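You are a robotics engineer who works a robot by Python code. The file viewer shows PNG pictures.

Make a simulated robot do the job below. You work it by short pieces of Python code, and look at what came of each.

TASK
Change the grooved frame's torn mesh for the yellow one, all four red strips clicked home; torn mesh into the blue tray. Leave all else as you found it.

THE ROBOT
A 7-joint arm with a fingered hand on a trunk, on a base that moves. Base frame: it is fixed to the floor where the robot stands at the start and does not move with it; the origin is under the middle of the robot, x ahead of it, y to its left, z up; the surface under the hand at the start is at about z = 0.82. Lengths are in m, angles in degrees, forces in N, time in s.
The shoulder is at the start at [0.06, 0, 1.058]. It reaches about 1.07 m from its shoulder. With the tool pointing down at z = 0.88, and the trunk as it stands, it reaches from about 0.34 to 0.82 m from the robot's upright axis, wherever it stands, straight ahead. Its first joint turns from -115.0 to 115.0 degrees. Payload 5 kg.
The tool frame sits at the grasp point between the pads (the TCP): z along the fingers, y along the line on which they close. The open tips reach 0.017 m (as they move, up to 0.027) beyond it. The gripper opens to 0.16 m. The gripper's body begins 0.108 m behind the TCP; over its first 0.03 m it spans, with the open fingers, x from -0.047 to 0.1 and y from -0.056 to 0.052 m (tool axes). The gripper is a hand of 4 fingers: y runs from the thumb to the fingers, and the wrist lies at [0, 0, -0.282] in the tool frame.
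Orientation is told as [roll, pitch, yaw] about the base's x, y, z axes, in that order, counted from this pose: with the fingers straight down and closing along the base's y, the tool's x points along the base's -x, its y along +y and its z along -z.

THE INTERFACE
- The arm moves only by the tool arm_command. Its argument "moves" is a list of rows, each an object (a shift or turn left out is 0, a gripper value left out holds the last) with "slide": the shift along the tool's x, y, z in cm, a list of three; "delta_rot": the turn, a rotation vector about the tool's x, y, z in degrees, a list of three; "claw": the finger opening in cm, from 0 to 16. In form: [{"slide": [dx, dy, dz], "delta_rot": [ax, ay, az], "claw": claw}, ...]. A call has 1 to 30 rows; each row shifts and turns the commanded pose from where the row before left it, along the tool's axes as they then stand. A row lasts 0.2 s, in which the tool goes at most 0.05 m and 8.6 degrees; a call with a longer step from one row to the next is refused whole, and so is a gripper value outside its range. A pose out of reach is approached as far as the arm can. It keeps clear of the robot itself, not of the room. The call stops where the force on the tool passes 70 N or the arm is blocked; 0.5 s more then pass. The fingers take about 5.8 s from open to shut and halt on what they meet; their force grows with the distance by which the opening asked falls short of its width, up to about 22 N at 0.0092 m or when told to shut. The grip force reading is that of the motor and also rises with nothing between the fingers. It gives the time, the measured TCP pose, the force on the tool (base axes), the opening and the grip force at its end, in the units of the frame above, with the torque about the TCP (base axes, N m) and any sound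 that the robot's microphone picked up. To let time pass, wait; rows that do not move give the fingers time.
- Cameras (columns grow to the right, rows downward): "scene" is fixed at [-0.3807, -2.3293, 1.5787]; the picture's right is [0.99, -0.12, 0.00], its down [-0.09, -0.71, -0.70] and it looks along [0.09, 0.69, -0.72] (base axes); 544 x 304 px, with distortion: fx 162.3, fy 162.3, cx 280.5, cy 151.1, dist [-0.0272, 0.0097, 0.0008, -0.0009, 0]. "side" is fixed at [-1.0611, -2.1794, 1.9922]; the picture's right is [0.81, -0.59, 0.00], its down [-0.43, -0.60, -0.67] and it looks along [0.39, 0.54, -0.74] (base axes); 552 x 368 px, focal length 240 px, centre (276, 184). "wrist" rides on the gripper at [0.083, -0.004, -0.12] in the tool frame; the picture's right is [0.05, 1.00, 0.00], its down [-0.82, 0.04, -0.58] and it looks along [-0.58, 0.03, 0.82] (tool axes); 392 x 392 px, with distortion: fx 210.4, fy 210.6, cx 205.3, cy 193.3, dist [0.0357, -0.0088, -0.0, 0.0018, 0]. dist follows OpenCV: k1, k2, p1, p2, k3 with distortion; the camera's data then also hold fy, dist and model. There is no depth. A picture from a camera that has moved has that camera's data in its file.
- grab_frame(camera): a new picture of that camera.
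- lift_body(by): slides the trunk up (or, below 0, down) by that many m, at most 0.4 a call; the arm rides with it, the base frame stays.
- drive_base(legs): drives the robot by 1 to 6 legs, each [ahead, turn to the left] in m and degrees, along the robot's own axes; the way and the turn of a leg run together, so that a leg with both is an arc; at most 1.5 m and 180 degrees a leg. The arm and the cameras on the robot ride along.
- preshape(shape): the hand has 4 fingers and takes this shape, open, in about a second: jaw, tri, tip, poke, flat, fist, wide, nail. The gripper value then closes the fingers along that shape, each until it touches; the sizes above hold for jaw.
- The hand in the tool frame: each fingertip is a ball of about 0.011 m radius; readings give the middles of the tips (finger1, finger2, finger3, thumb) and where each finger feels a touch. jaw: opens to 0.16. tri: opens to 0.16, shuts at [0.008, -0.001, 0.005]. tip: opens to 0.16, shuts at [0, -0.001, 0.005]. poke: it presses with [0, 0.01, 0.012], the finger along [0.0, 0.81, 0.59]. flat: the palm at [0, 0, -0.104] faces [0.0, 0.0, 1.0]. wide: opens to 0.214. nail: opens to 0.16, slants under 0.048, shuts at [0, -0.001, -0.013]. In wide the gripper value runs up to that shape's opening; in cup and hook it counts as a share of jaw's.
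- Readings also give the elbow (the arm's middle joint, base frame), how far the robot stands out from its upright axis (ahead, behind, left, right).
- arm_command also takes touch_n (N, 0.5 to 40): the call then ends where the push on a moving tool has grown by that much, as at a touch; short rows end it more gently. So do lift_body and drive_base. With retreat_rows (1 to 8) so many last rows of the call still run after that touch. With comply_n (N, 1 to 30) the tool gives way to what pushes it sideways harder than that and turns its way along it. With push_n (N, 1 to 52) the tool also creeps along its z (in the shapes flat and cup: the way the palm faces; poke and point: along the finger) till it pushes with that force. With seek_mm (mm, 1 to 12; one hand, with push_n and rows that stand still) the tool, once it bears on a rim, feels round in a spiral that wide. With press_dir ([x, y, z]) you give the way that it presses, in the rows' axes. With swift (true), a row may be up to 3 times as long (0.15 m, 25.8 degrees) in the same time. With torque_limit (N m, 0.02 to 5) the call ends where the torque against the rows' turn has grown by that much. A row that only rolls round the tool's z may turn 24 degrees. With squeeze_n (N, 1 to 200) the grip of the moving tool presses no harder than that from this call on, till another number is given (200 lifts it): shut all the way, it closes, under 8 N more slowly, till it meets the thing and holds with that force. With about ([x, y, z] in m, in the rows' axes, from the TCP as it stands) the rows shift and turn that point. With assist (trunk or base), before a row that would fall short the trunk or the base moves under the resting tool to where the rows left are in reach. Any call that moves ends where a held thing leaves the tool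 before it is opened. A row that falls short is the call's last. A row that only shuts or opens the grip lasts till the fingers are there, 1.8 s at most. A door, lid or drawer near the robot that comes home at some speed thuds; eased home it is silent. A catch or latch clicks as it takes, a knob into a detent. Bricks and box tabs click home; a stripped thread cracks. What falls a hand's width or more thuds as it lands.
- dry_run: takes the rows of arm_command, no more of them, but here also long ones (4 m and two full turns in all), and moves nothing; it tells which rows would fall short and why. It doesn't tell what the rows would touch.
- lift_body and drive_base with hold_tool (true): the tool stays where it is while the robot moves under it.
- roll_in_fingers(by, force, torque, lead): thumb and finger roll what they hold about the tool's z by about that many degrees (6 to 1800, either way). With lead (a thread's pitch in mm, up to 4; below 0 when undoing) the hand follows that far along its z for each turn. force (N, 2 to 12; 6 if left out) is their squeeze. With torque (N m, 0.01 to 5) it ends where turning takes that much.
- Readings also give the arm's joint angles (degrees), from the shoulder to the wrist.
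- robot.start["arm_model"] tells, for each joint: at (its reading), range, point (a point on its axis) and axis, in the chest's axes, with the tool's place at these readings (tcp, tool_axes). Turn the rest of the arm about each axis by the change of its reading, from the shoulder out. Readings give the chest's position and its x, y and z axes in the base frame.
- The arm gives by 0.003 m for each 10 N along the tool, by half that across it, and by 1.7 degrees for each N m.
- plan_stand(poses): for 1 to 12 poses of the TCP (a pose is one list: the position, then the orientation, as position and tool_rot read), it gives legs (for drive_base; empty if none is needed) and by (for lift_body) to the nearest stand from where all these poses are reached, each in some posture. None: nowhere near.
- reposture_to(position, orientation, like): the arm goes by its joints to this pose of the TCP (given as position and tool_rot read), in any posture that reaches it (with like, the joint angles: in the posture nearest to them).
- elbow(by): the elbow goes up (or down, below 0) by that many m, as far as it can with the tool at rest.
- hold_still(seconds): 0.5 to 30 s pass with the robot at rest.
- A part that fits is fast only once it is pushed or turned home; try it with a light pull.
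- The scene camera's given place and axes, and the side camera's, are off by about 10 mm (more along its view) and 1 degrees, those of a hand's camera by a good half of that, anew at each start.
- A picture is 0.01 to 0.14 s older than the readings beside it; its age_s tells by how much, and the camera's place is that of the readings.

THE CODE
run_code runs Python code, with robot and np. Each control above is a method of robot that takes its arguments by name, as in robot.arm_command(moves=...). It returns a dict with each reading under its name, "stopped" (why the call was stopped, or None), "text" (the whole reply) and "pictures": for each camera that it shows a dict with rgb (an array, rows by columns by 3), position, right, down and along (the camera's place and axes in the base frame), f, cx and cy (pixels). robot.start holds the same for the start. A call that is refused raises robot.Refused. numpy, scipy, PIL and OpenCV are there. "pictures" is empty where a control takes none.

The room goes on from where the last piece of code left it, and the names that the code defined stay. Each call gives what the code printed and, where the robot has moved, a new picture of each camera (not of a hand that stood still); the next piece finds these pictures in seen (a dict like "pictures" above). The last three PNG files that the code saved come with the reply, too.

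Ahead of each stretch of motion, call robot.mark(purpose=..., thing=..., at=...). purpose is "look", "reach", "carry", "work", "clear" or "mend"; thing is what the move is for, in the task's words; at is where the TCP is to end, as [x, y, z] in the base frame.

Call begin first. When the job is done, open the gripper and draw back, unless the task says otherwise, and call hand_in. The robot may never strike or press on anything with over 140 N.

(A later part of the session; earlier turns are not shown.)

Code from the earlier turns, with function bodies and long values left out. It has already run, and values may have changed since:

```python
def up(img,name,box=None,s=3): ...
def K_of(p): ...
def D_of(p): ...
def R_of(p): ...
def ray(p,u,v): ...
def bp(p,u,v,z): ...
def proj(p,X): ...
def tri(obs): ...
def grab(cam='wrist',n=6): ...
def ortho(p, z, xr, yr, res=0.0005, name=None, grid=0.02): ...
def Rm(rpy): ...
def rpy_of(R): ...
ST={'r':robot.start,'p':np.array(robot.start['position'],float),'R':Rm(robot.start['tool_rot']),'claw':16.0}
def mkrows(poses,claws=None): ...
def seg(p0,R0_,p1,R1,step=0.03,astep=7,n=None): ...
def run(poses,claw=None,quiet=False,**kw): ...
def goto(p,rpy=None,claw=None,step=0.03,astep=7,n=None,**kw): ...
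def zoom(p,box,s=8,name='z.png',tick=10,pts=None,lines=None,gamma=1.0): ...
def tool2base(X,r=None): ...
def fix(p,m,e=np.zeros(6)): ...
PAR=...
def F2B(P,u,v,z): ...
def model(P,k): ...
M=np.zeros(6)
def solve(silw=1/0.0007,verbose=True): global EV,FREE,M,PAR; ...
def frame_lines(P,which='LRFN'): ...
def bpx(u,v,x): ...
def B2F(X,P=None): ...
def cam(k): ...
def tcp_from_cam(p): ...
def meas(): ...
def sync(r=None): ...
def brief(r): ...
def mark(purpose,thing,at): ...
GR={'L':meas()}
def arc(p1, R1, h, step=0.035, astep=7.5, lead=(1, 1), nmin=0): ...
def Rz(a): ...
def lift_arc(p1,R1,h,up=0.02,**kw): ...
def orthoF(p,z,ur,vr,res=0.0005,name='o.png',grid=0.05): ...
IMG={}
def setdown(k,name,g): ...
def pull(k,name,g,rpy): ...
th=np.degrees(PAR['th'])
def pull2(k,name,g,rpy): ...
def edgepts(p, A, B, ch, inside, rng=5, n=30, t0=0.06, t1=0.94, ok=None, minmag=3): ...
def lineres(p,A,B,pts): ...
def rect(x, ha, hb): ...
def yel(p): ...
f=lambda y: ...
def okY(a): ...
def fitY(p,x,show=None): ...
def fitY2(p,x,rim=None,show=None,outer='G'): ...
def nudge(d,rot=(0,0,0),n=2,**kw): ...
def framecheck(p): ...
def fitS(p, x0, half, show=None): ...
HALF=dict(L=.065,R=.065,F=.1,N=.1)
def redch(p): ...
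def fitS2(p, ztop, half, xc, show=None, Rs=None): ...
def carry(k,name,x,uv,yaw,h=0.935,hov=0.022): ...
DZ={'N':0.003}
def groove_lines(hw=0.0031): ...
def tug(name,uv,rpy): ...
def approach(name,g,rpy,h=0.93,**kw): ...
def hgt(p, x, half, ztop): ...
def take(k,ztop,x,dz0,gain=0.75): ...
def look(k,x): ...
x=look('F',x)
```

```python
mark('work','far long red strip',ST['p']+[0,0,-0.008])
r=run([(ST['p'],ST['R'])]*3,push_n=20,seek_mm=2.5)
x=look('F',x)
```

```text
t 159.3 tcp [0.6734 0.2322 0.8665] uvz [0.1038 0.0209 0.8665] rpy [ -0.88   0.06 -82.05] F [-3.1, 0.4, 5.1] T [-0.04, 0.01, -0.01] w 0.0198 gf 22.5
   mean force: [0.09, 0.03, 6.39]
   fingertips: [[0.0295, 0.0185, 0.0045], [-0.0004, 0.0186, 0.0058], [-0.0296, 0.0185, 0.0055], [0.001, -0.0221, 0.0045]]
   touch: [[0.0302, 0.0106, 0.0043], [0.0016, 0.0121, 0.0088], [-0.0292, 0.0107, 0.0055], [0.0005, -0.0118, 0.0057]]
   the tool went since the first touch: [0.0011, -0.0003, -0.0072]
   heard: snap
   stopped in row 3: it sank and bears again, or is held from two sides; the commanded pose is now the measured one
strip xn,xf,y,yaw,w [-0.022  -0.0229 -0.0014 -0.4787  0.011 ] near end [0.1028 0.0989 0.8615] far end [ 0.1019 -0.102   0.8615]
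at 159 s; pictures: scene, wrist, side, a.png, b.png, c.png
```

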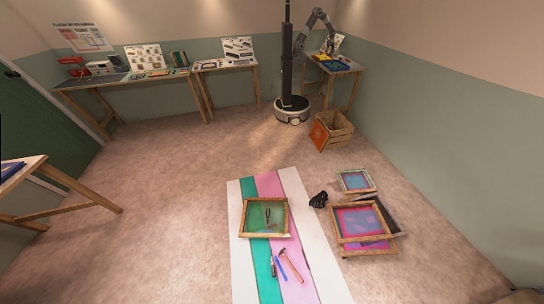

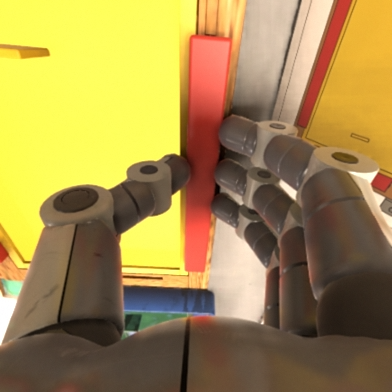

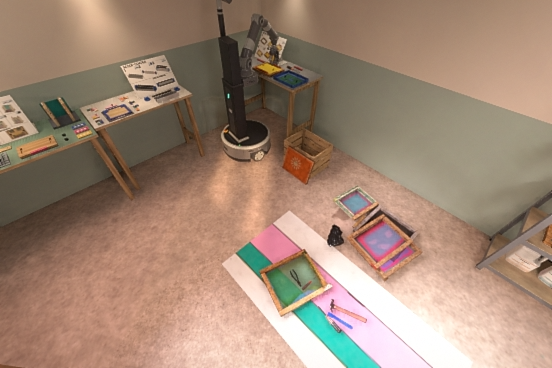

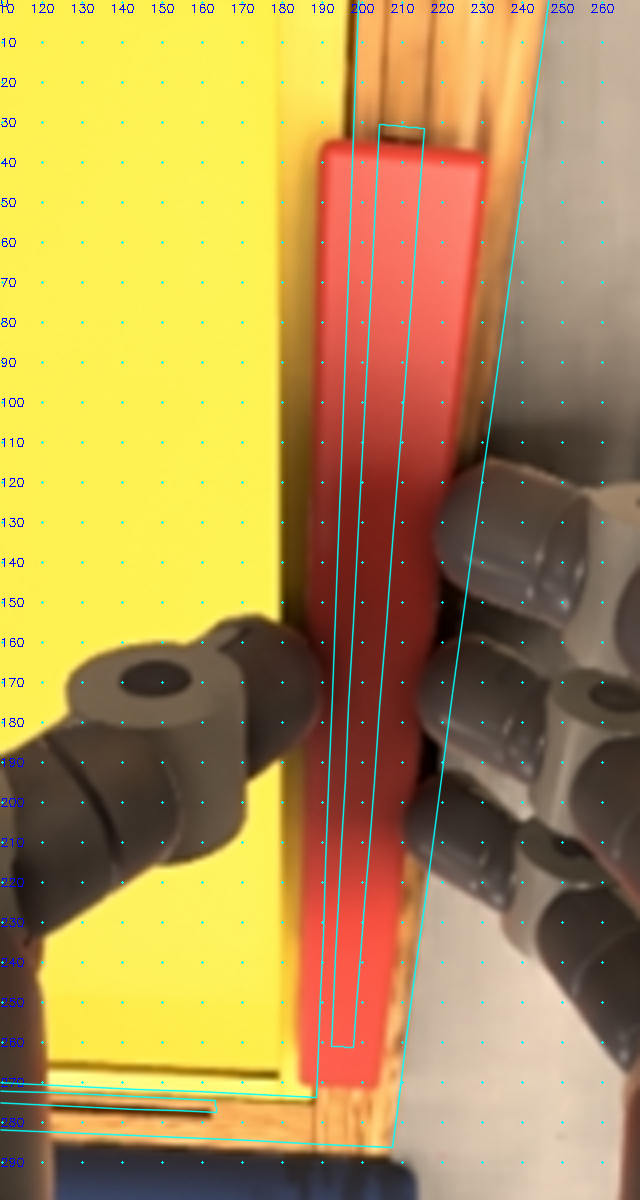

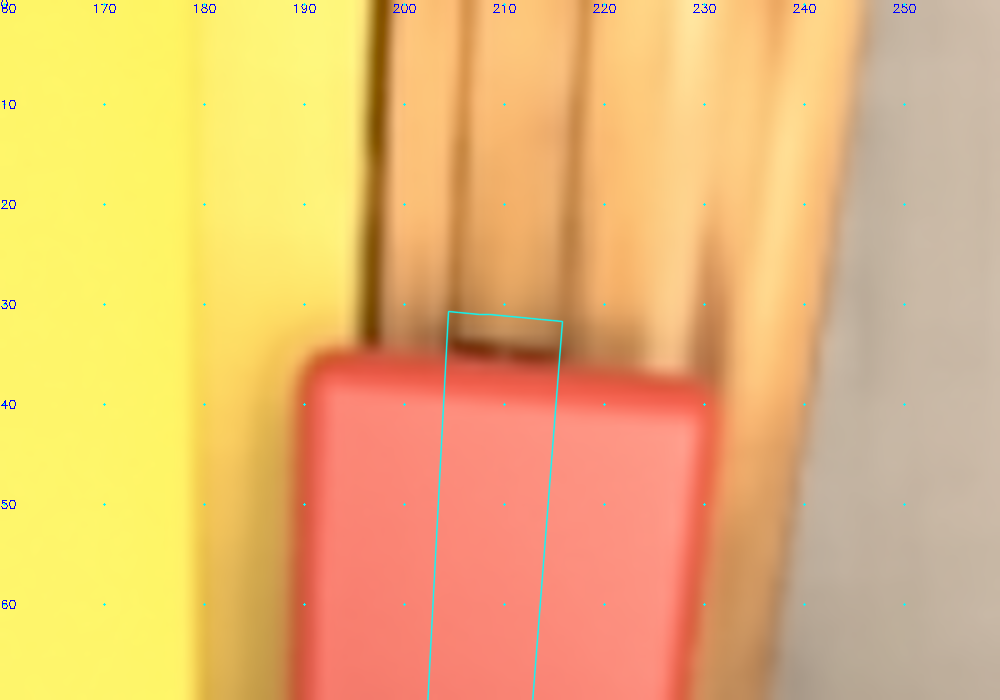

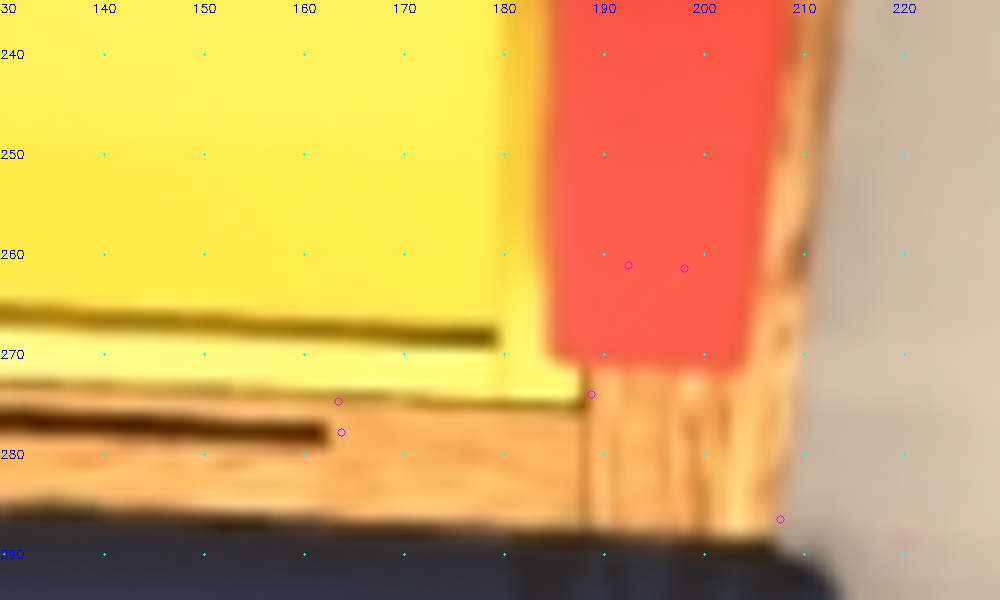

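```python
c=fix(grab(),M); print(proj(c,[model(PAR,('F',-1,-1)),model(PAR,('re',1,-1))]))
c=fix(IMG['Fin'],M); print(proj(c,[model(PAR,('F',-1,-1)),model(PAR,('re',1,-1))]))
def lightpull(name,lat):
    mark('work',name,ST['p']+[0,0,0.003])
    r=nudge([lat[0],lat[1],0.0008],n=2,squeeze_n=5)
    r=nudge([0,0,0.003],n=5,touch_n=2.5)
    return r
r=lightpull('far long red strip',(-0.0005,0))
zoom(fix(grab(),M),(110,0,270,300),4,'a.png',10,lines=frame_lines(PAR,'FN'))
```

```text
[[184.3665 269.1409]
 [188.69   273.9674]]
[[186.9079 255.6541]
 [191.3353 262.1511]]
t 160.2 tcp [0.6732 0.2333 0.8669] uvz [0.1038 0.0221 0.8669] rpy [ -0.96   0.04 -82.06] F [-1.1, -1.0, 1.4] T [0.01, 0.02, 0.01] w 0.0201 gf 5.7
   fingertips: [[0.0301, 0.0205, 0.0064], [-0.0004, 0.0186, 0.0058], [-0.0302, 0.0192, 0.0057], [0.0004, -0.0224, 0.0043]]
   touch: [[0.0302, 0.0109, 0.0058], [0.0001, 0.0103, 0.006], [-0.03, 0.0101, 0.0058], [0.0003, -0.0123, 0.006]]
t 162.1 tcp [0.6733 0.2325 0.8681] uvz [0.1037 0.0213 0.8681] rpy [ -0.94   0.12 -82.13] F [0.2, -0.5, 0.0] T [-0.02, -0.02, 0.06] w 0.0189 gf 4.4
   fingertips: [[0.0301, 0.0205, 0.0064], [0.0002, 0.0197, 0.0062], [-0.0302, 0.0192, 0.0057], [0.0, -0.0212, 0.0031]]
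   touch: [[0.0309, 0.0106, 0.0079], [-0.0002, 0.0099, 0.0079], [-0.0298, 0.0093, 0.0073], [0.0, -0.0124, 0.0074]]
   stopped in row 5: the force on the tool changed by as much as was asked; the commanded pose now lies on the row's line, as far along as the tool got
at 162 s; pictures: scene, wrist, side, a.png
```

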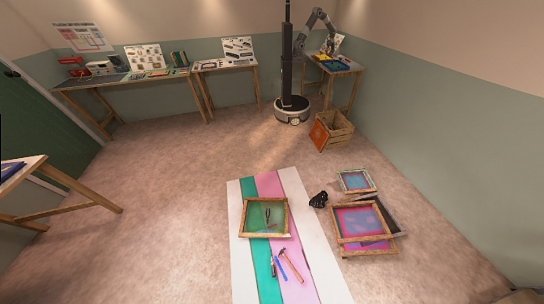

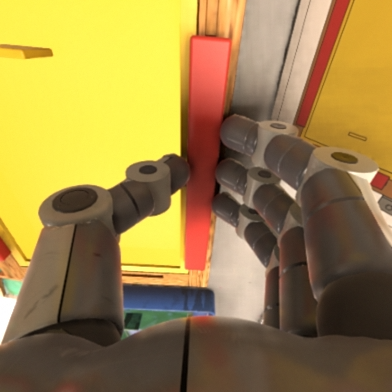

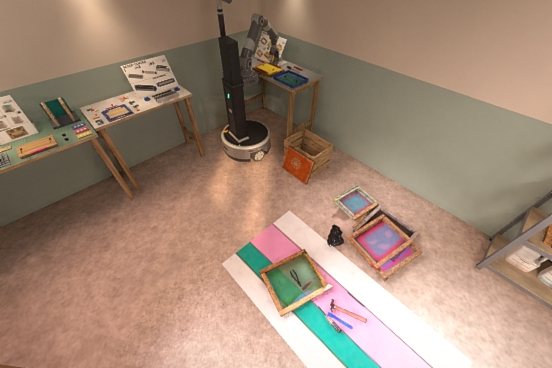

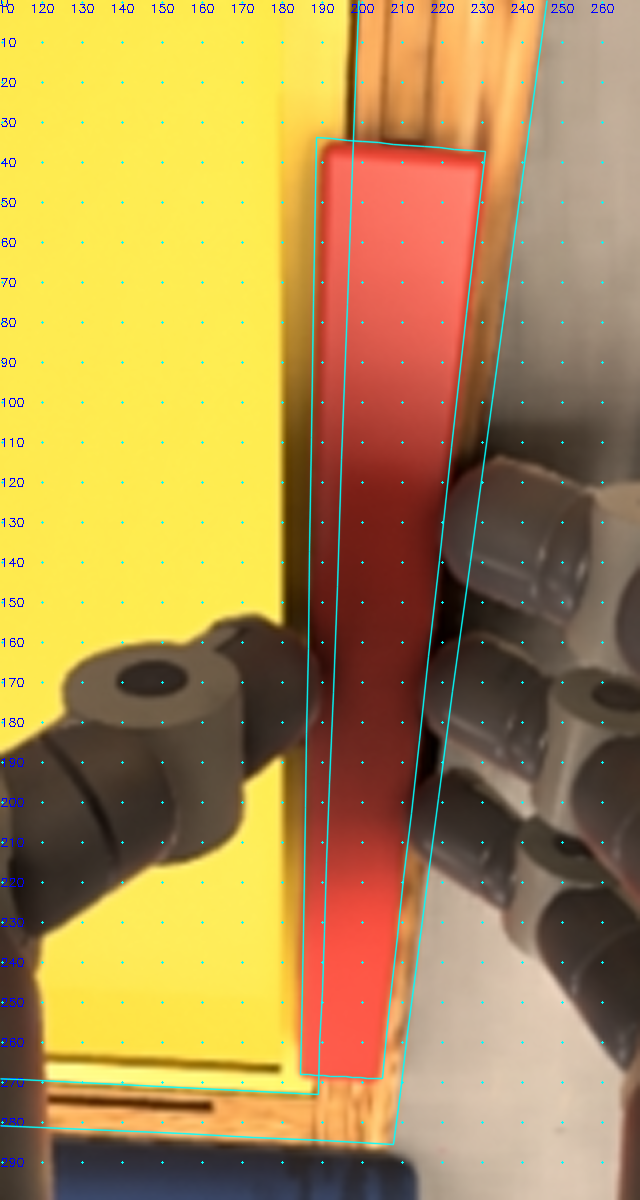

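```python
def bend(path,i0,off):
    n=len(path)-i0; p0=path[i0-1][0]; p1=path[-1][0]; out=path[:i0]
    for p,R in path[i0:]:
        s=np.linalg.norm((p-p0)[:2])/np.linalg.norm((p1-p0)[:2]); out.append((p+4*s*(1-s)*(Rz(th)@np.array([off[0],off[1],0])),R))
    return out
mark('clear','far long red strip',ST['p']+[0,0,0.02])
r=run([(ST['p'],ST['R'])],claw=3.2,squeeze_n=200,quiet=True)
def approach(name,g,rpy,h=0.93,off=(0,0),**kw):
    mark('reach',name,g); sync(); R=Rm(rpy)
    path=bend(lift_arc(g+[0,0,0.045],R,h,up=0.02,**kw),2,off)+[(g+[0,0,0.031],R),(g+[0,0,0.024],R)]
    return run(path,claw=3.4)
r=approach('right short red strip',F2B(PAR,0.2885,-0.181,0.8465),[-0.8,0,th-90],h=0.915,off=(-0.04,-0.035),step=0.028)
p=grab(); x=fitS2(p,0.8412,.065,-.023,'a.png'); print(hgt(p,x,.065,0.8412))
fitS2(IMG['Rpark'],0.8416,.065,-.023)
```

```text
t 166.7 tcp [0.8848 0.0577 0.8707] uvz [ 0.2898 -0.1804  0.8707] rpy [ -1.01   0.15 -82.05] F [-0.1, -0.4, 0.2] T [-0.01, 0.01, -0.01] w 0.0334 gf 0.1
   fingertips: [[0.0298, 0.0264, 0.0061], [-0.0004, 0.0271, 0.0074], [-0.0298, 0.0277, 0.0062], [-0.0008, -0.0288, 0.0033]]
strip xn,xf,y,yaw,w [-0.0244 -0.0265 -0.0013 -0.5392  0.0114] near end [ 0.2887 -0.1399  0.8412] far end [ 0.2879 -0.2719  0.8412]
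0.028524299452916745
strip xn,xf,y,yaw,w [-0.0214 -0.0233  0.0002 -0.8181  0.0115] near end [ 0.2881 -0.1386  0.8416] far end [ 0.2866 -0.2704  0.8416]
at 167 s; pictures: scene, wrist, side, a.png
```

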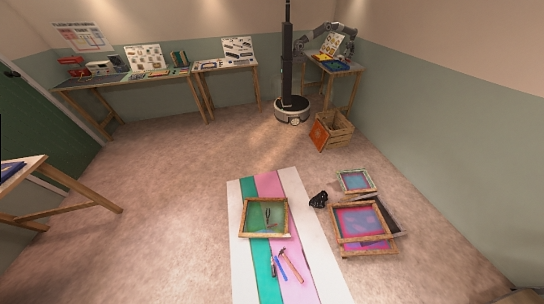

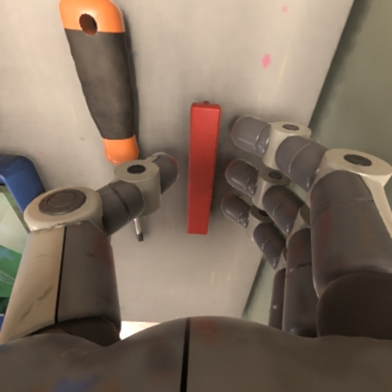

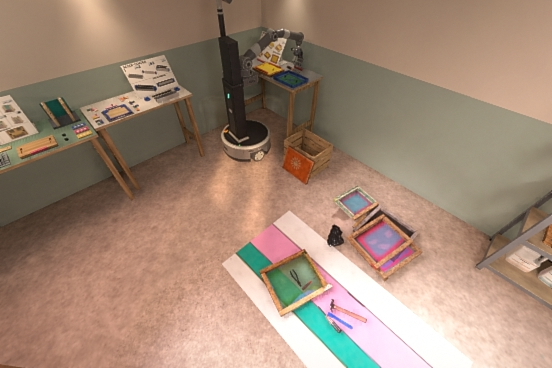

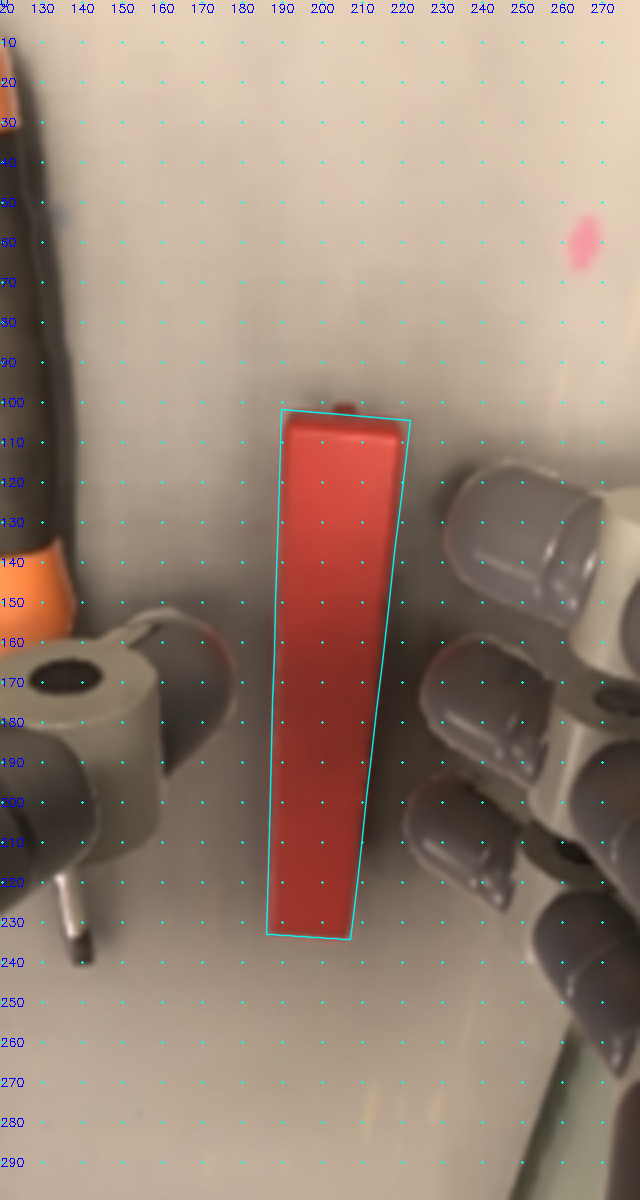

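```python
x=take('R',0.8416,x,-0.0238)
```

```text
t 168.0 tcp [0.8841 0.0565 0.8448] uvz [ 0.2889 -0.1815  0.8448] rpy [ -1.07   0.21 -82.02] F [0.1, 0.3, -0.4] T [0.01, -0.03, 0.01] w 0.03 gf 0.0
   fingertips: [[0.0302, 0.0246, 0.0071], [0.0007, 0.0265, 0.0065], [-0.0301, 0.0251, 0.0077], [0.0002, -0.028, 0.0033]]
strip xn,xf,y,yaw,w [-0.0228 -0.0242 -0.0014 -0.4835  0.0114] near end [ 0.2877 -0.1394  0.8416] far end [ 0.2871 -0.2707  0.8416]
h 0.003171490075748351 0.0030996765960748874
t 169.3 tcp [0.884  0.0565 0.8447] uvz [ 0.2888 -0.1815  0.8447] rpy [ -1.05   0.21 -82.04] F [-0.8, 0.5, 0.1] T [0.01, 0.01, 0.01] w 0.0195 gf 21.9
   mean force: [-0.09, -0.01, 0.24]
   fingertips: [[0.0302, 0.0199, 0.0056], [-0.0004, 0.0189, 0.0052], [-0.0297, 0.0184, 0.0058], [-0.0001, -0.0199, 0.0027]]
   touch: [[0.0296, 0.0118, 0.0061], [0.0, 0.011, 0.0049], [-0.0297, 0.0107, 0.0065], [0.0002, -0.0103, 0.0041]]
strip xn,xf,y,yaw,w [-0.0228 -0.0244 -0.0007 -0.1569  0.0112] near end [ 0.2881 -0.1393  0.8416] far end [ 0.2882 -0.2709  0.8416]
DZ 0.002930453541238165 0.0027295030452348613
at 169 s; pictures: scene, wrist, side, a.png
```

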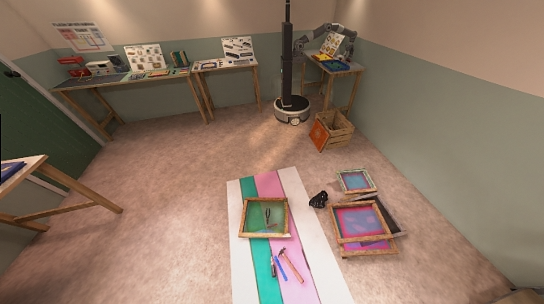

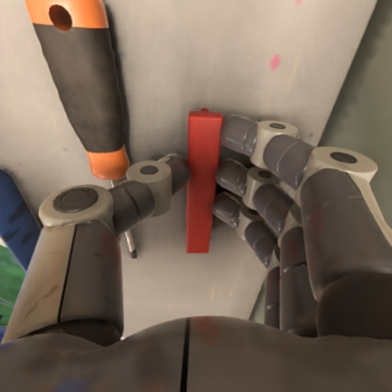

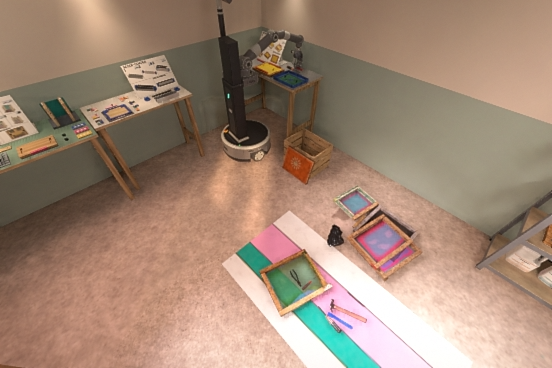

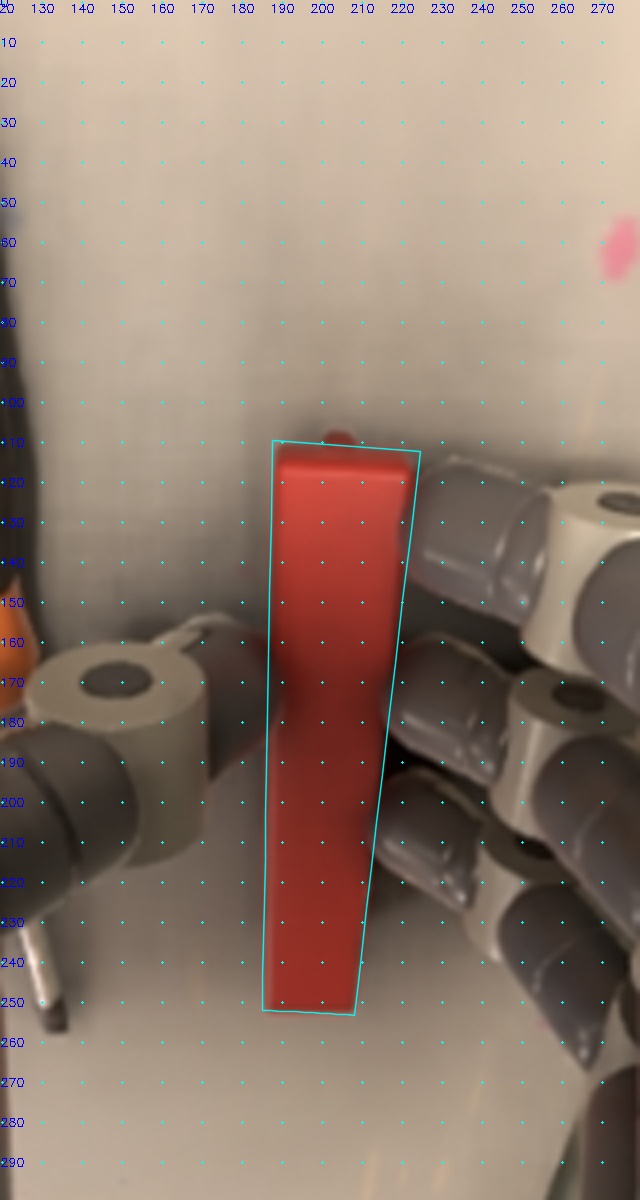

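```python
g=carry('R','right short red strip',x,(-0.0005,-PAR['b']),th-180,h=0.93,hov=0.014)
x=look('R',x)
```

```text
t 173.2 tcp [0.612  0.0716 0.8784] uvz [ 0.0214 -0.1299  0.8784] rpy [  -0.89    0.45 -172.11] F [0.2, -0.4, -0.3] T [0.02, 0.0, 0.02] w 0.0195 gf 21.9
   fingertips: [[0.0302, 0.0199, 0.0056], [-0.0004, 0.0189, 0.0052], [-0.0297, 0.0184, 0.0058], [-0.0001, -0.0199, 0.0027]]
   touch: [[0.0295, 0.011, 0.0053], [0.0007, 0.0116, 0.0044], [-0.0293, 0.011, 0.0063], [0.0004, -0.0109, 0.0042]]
strip xn,xf,y,yaw,w [-0.0228 -0.0237 -0.0007  0.0682  0.0107] near end [ 0.0636 -0.129   0.8755] far end [-0.0673 -0.1294  0.8755]
at 173 s; pictures: scene, wrist, side, a.png, b.png, c.png
```

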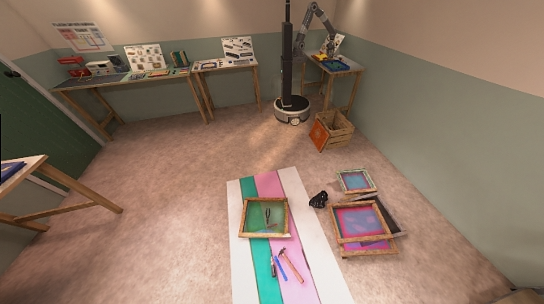

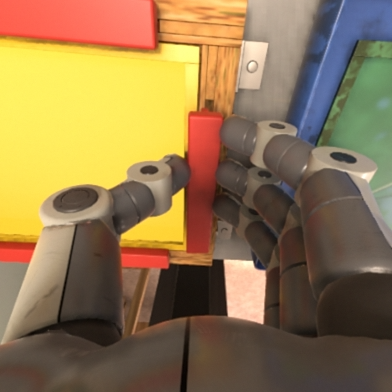

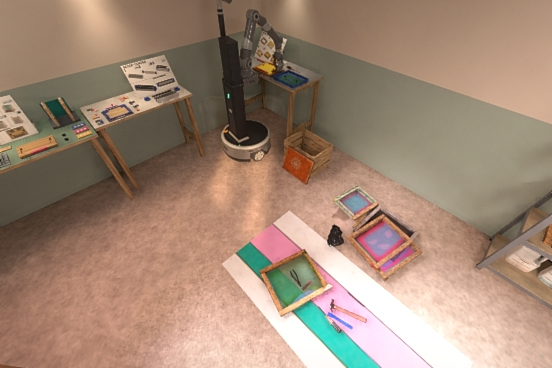

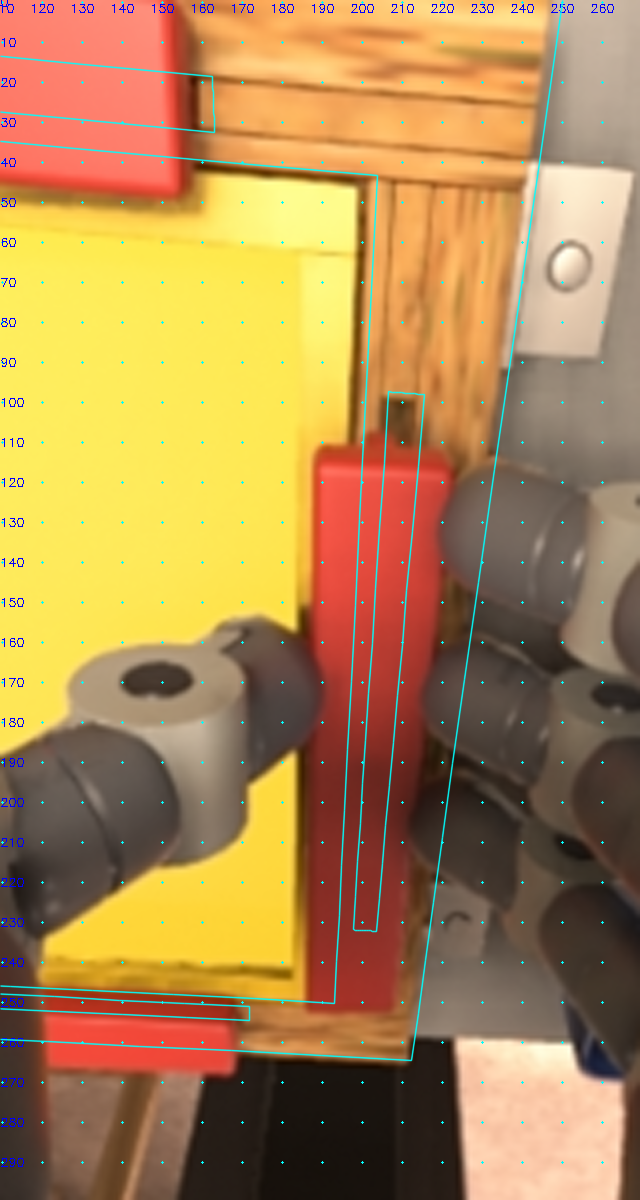

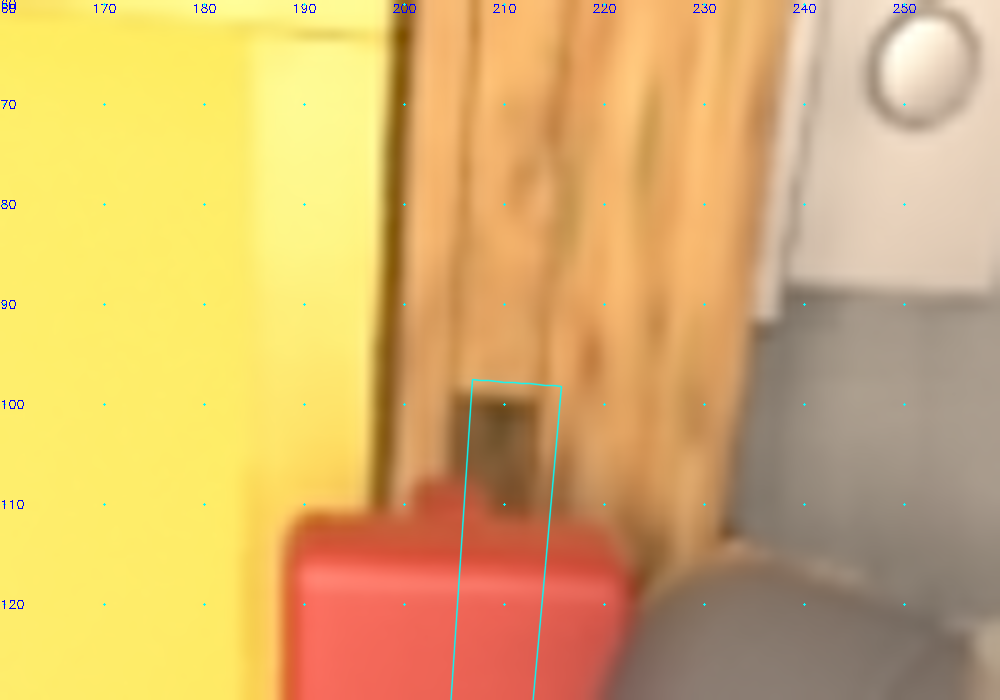

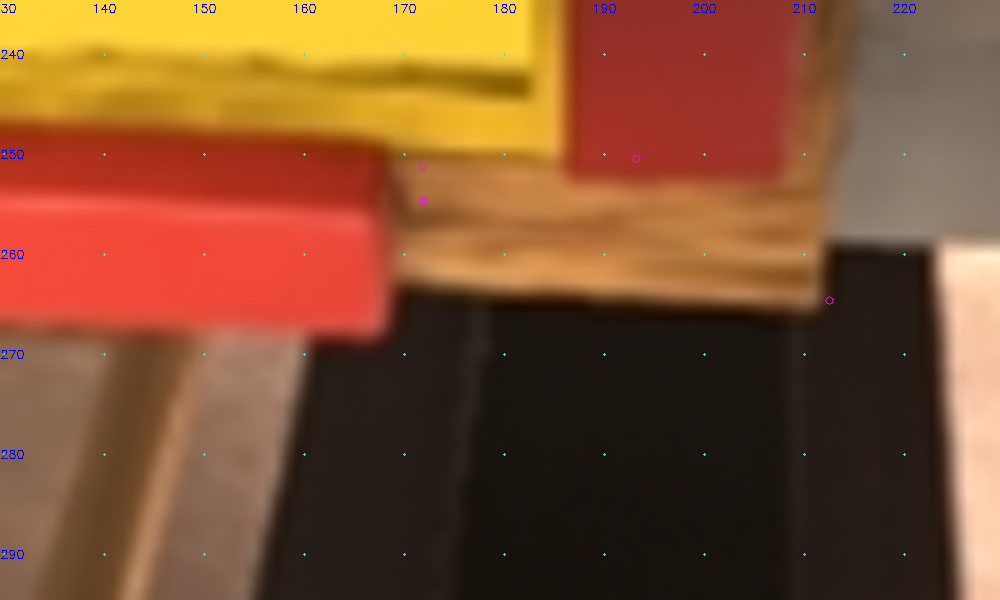

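```python
c=fix(grab(),M); zt=meas()[0][2]-DZ['R']-0.019
a=B2F(bp(c,204.7,107.3,zt)); b=B2F(bp(c,209.2,99.0,PAR['zf'])); print(a,b,b-a)
c2=fix(IMG['Rout'],M); print('ref out',B2F(bp(c2,206.5,105.3,0.8855-0.022))-B2F(bp(c2,206.7,97.7,PAR['zf'])))
d=b-a
r=nudge([d[0]-0.0012,d[1],-0.003],(0,0,0),n=2)
r=nudge([0,0,-0.012],n=7,touch_n=3)
x=look('R',x)
```

```text
[ 0.0611 -0.1281  0.8565] [ 0.0651 -0.1309  0.8496] [ 0.004  -0.0028 -0.0069]
ref out [-0.0018 -0.0001  0.0139]
t 174.0 tcp [0.6153 0.0677 0.8766] uvz [ 0.0241 -0.1342  0.8766] rpy [  -0.78    0.36 -172.07] F [-0.2, 0.0, -1.3] T [0.03, 0.01, 0.0] w 0.0195 gf 21.7
   fingertips: [[0.0302, 0.0199, 0.0056], [-0.0004, 0.0189, 0.0052], [-0.0297, 0.0184, 0.0058], [-0.0001, -0.0199, 0.0027]]
   touch: [[0.0297, 0.011, 0.0065], [0.0006, 0.0109, 0.0055], [-0.0299, 0.0106, 0.0055], [0.0002, -0.0105, 0.005]]
t 175.4 tcp [0.6163 0.0687 0.8705] uvz [ 0.0252 -0.1333  0.8705] rpy [  -0.82    0.45 -172.14] F [-0.8, -0.1, 1.2] T [-0.01, -0.05, -0.01] w 0.0195 gf 22.2
   fingertips: [[0.0302, 0.0199, 0.0056], [-0.0004, 0.0189, 0.0052], [-0.0297, 0.0184, 0.0058], [-0.0001, -0.0199, 0.0027]]
   touch: [[0.0302, 0.0106, 0.0046], [-0.0007, 0.0114, 0.0042], [-0.0308, 0.0105, 0.0057], [-0.0001, -0.0113, 0.0046]]
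   stopped in row 5: the force on the tool changed by as much as was asked; the commanded pose now lies on the row's line, as far along as the tool got
strip xn,xf,y,yaw,w [-0.023  -0.0232 -0.0005  0.3486  0.0111] near end [ 0.0672 -0.1325  0.8676] far end [-0.063  -0.1335  0.8676]
at 175 s; pictures: scene, wrist, side, a.png, b.png, c.png
```

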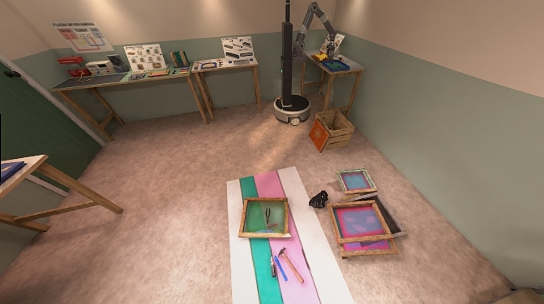

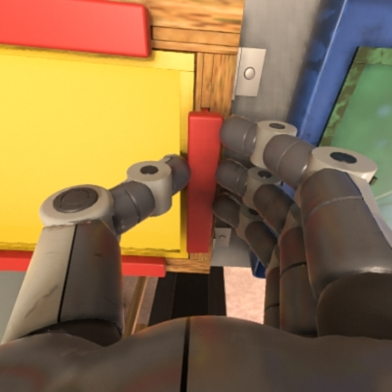

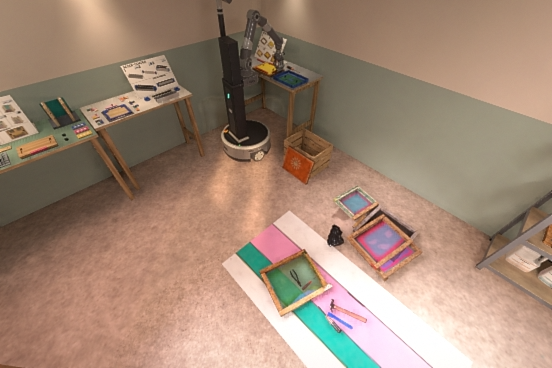

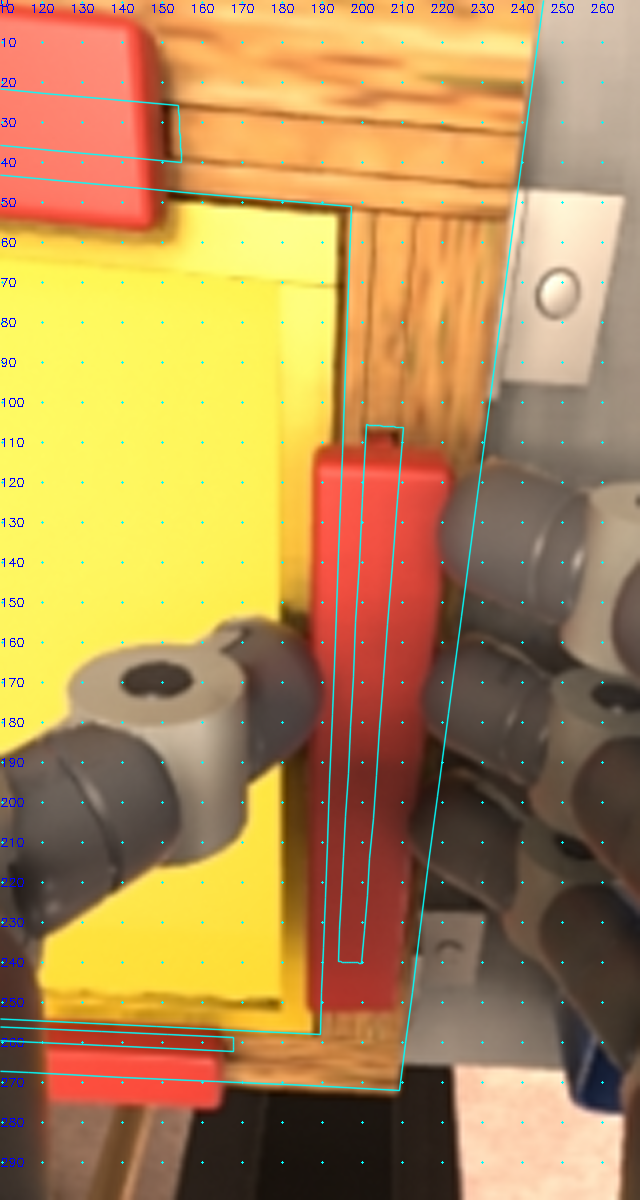

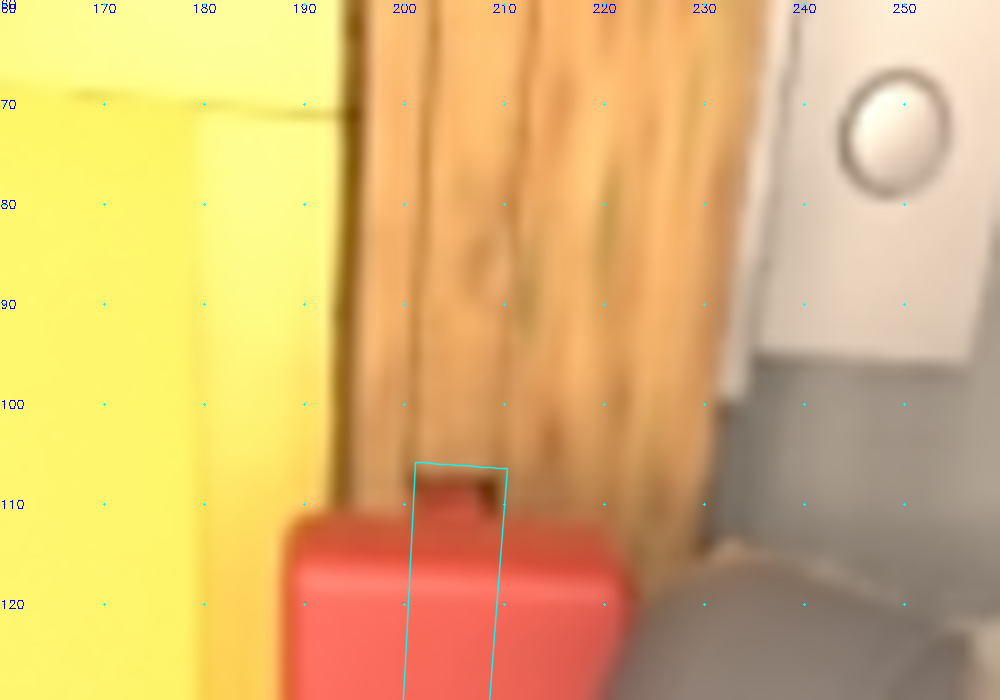

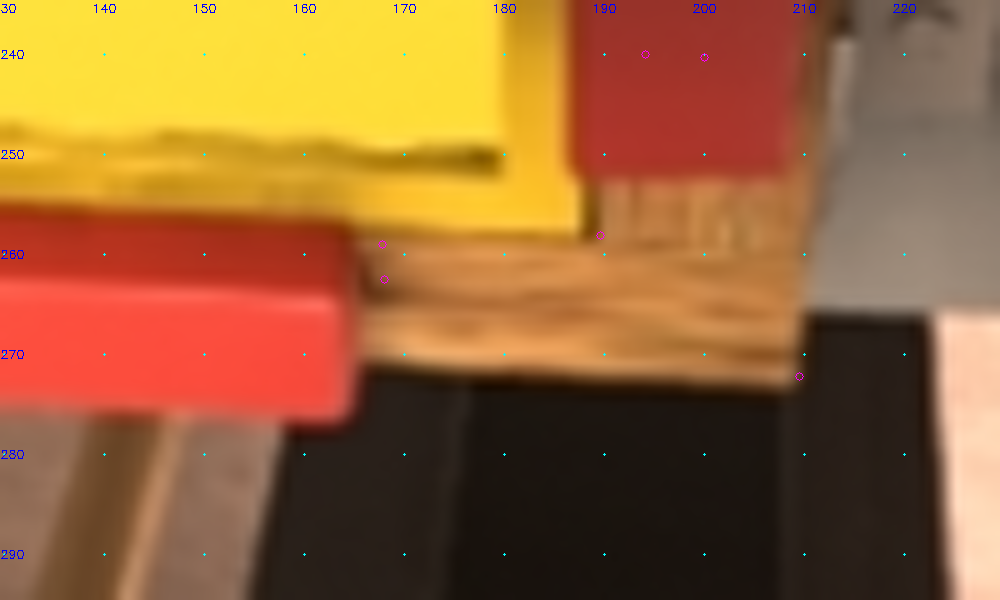

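```python
mark('work','right short red strip',ST['p']+[0,0,-0.007])
r=nudge([-0.0004,0.0005,0],(0,0,-0.55),n=5,push_n=4)
if meas()[0][2]<0.868: r=run([(ST['p'],ST['R'])]*6,push_n=22)
else: r=run([(ST['p'],ST['R'])]*3,push_n=22,seek_mm=2)
x=look('R',x)
```

```text
t 176.7 tcp [0.6159 0.0691 0.8661] uvz [ 0.0249 -0.1329  0.8661] rpy [  -0.78    0.43 -172.68] F [-1.0, 0.0, 0.5] T [-0.04, 0.03, 0.06] w 0.0195 gf 21.9
   fingertips: [[0.0302, 0.0199, 0.0056], [-0.0004, 0.0189, 0.0052], [-0.0297, 0.0184, 0.0058], [-0.0001, -0.0199, 0.0027]]
   touch: [[0.0297, 0.0109, 0.0056], [-0.0001, 0.0109, 0.0053], [-0.0301, 0.0113, 0.0058], [0.0001, -0.0113, 0.0038]]
t 178.0 tcp [0.6154 0.0691 0.8641] uvz [ 0.0243 -0.1328  0.8641] rpy [  -1.3     0.48 -172.75] F [-3.1, -0.4, 21.4] T [0.28, 0.25, 0.03] w 0.02 gf 22.0
   mean force: [-2.27, -0.96, 17.6]
   fingertips: [[0.0302, 0.0199, 0.0056], [-0.0004, 0.0189, 0.0052], [-0.0303, 0.0194, 0.0058], [-0.0001, -0.0199, 0.0027]]
   touch: [[0.0301, 0.0112, 0.0062], [0.0005, 0.0127, 0.0058], [-0.0313, 0.013, 0.0079], [-0.0022, -0.0166, 0.0103]]
   heard: snap
strip xn,xf,y,yaw,w [-0.0232 -0.0248 -0.0003  0.3412  0.0109] near end [ 0.0661 -0.1326  0.8612] far end [-0.0655 -0.1323  0.8612]
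at 178 s; pictures: scene, wrist, side, a.png, b.png, c.png
```

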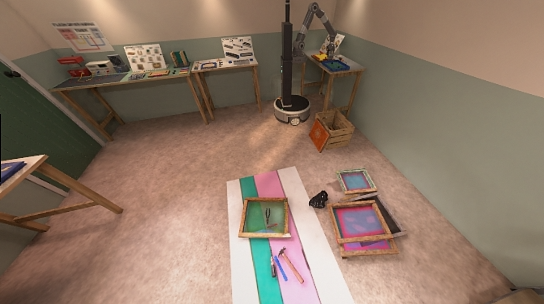

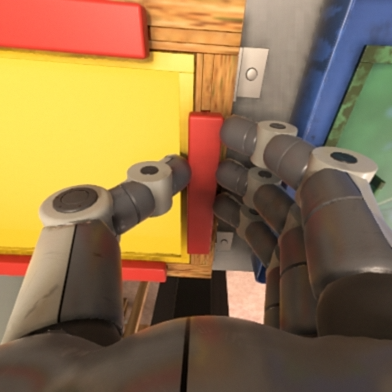

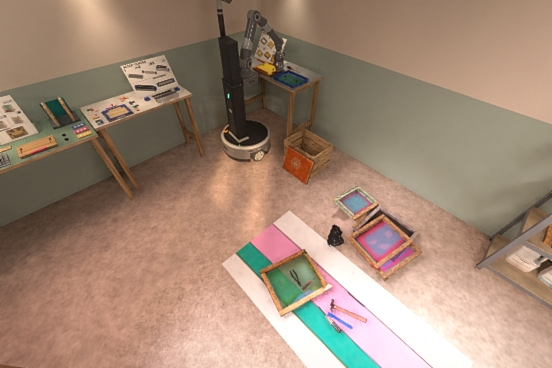

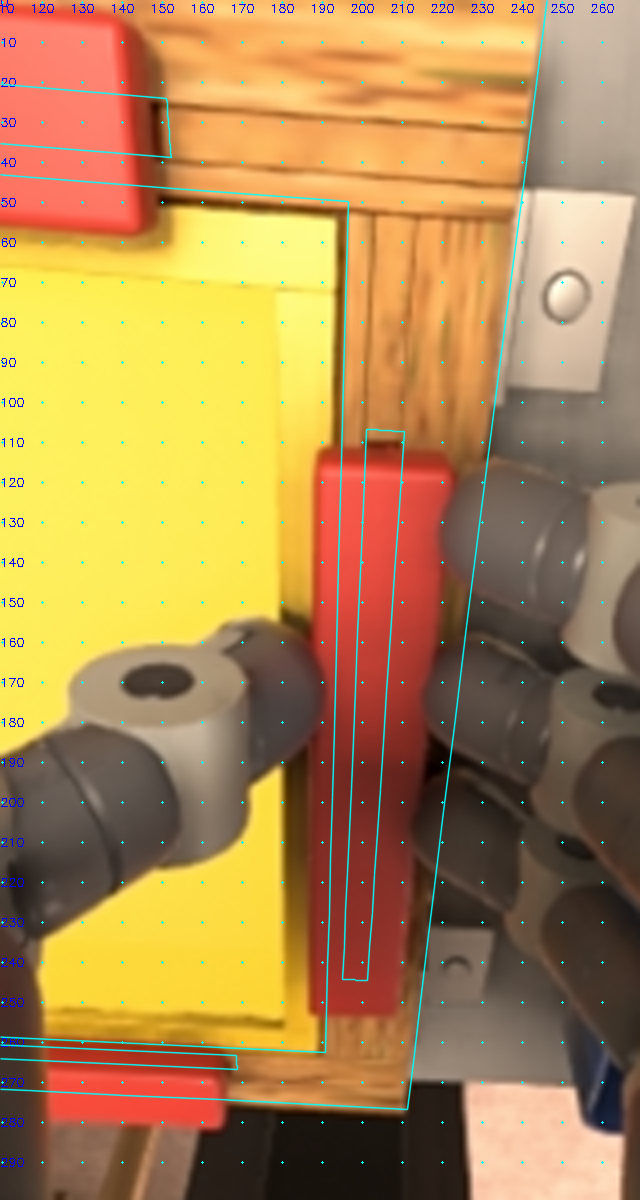

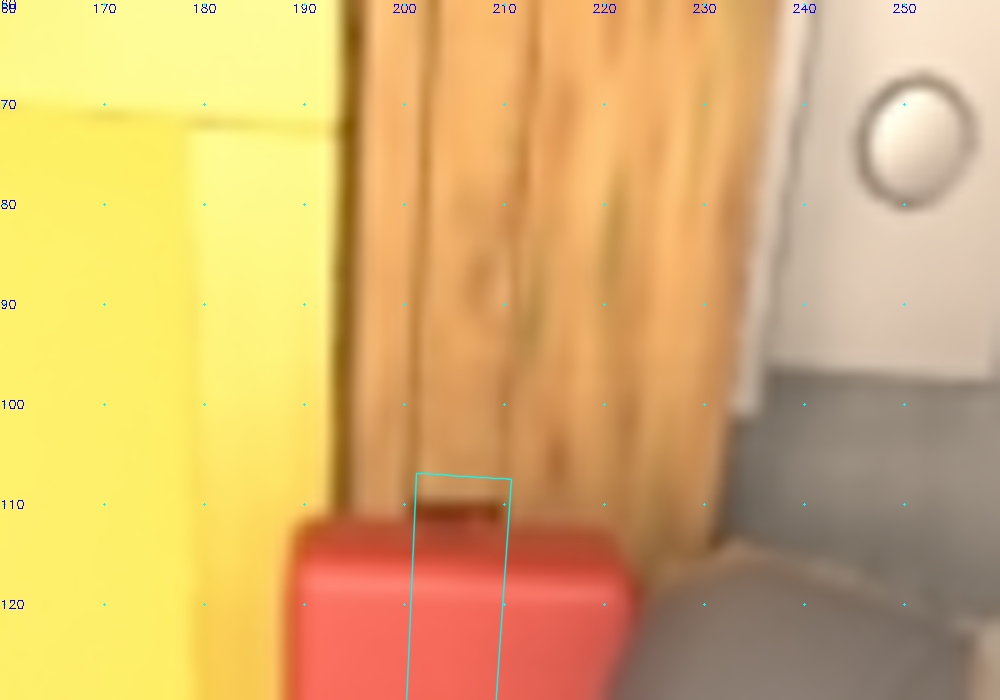

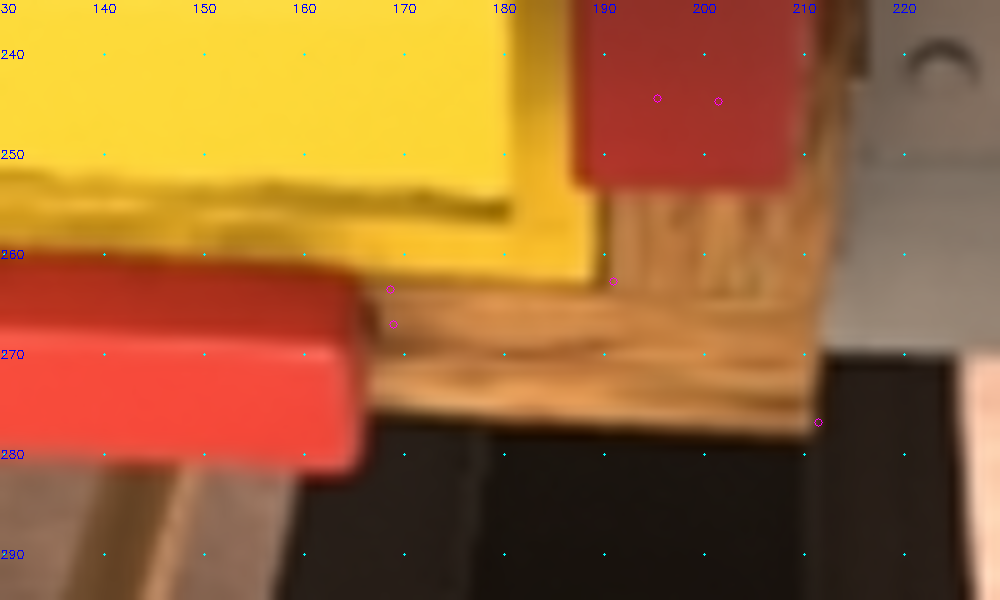

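```python
def lightpull(name):
    mark('work',name,ST['p']+[0,0,0.003])
    r=nudge([0,0,0.0045],n=3,squeeze_n=5)
    r=nudge([0,0,0.004],n=6,touch_n=float(np.clip(r['wrist_force'][2],0,8)+2.5))
    return r
r=lightpull('right short red strip')
mark('clear','right short red strip',ST['p']+[0,0,0.02])
r=run([(ST['p'],ST['R'])],claw=3.2,squeeze_n=200)
zoom(fix(grab(),M),(110,0,270,300),4,'a.png',10,lines=frame_lines(PAR,'FNR'))
```

```text
t 179.1 tcp [0.6168 0.0671 0.8649] uvz [ 0.0255 -0.1349  0.8649] rpy [  -1.1     0.48 -172.67] F [0.9, -1.2, 10.8] T [0.11, 0.05, 0.0] w 0.0192 gf 5.8
   fingertips: [[0.0302, 0.0199, 0.0059], [-0.0003, 0.0199, 0.0068], [-0.0303, 0.0194, 0.0058], [0.0005, -0.0205, 0.0032]]
   touch: [[0.03, 0.0109, 0.0061], [-0.0005, 0.011, 0.0062], [-0.0302, 0.0108, 0.0054], [-0.0032, -0.017, 0.0107]]
t 180.4 tcp [0.6157 0.0692 0.8654] uvz [ 0.0247 -0.1327  0.8654] rpy [  -1.1     0.28 -172.7 ] F [-0.2, -0.3, 1.8] T [0.05, 0.03, 0.03] w 0.0202 gf 4.9
   fingertips: [[0.0302, 0.0199, 0.0059], [-0.0003, 0.0199, 0.0068], [-0.0303, 0.0194, 0.0058], [-0.0003, -0.0218, 0.0027]]
   touch: [[0.0303, 0.0113, 0.0058], [-0.0001, 0.012, 0.0054], [-0.0301, 0.0112, 0.0057], [-0.0016, -0.0179, 0.0118]]
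t 181.6 tcp [0.6167 0.0699 0.8649] uvz [ 0.0257 -0.1322  0.8649] rpy [  -1.07    0.39 -172.64] F [-0.1, -1.3, 1.7] T [0.07, 0.04, 0.01] w 0.0308 gf 0.1
   mean force: [-0.24, -0.74, 2.42]
   fingertips: [[0.0301, 0.025, 0.0073], [-0.0006, 0.026, 0.0067], [-0.0299, 0.0265, 0.0073], [0.0003, -0.0266, 0.0024]]
   touch: [-, -, -, [-0.0045, -0.0302, 0.0179]]
at 182 s; pictures: scene, wrist, side, a.png
```

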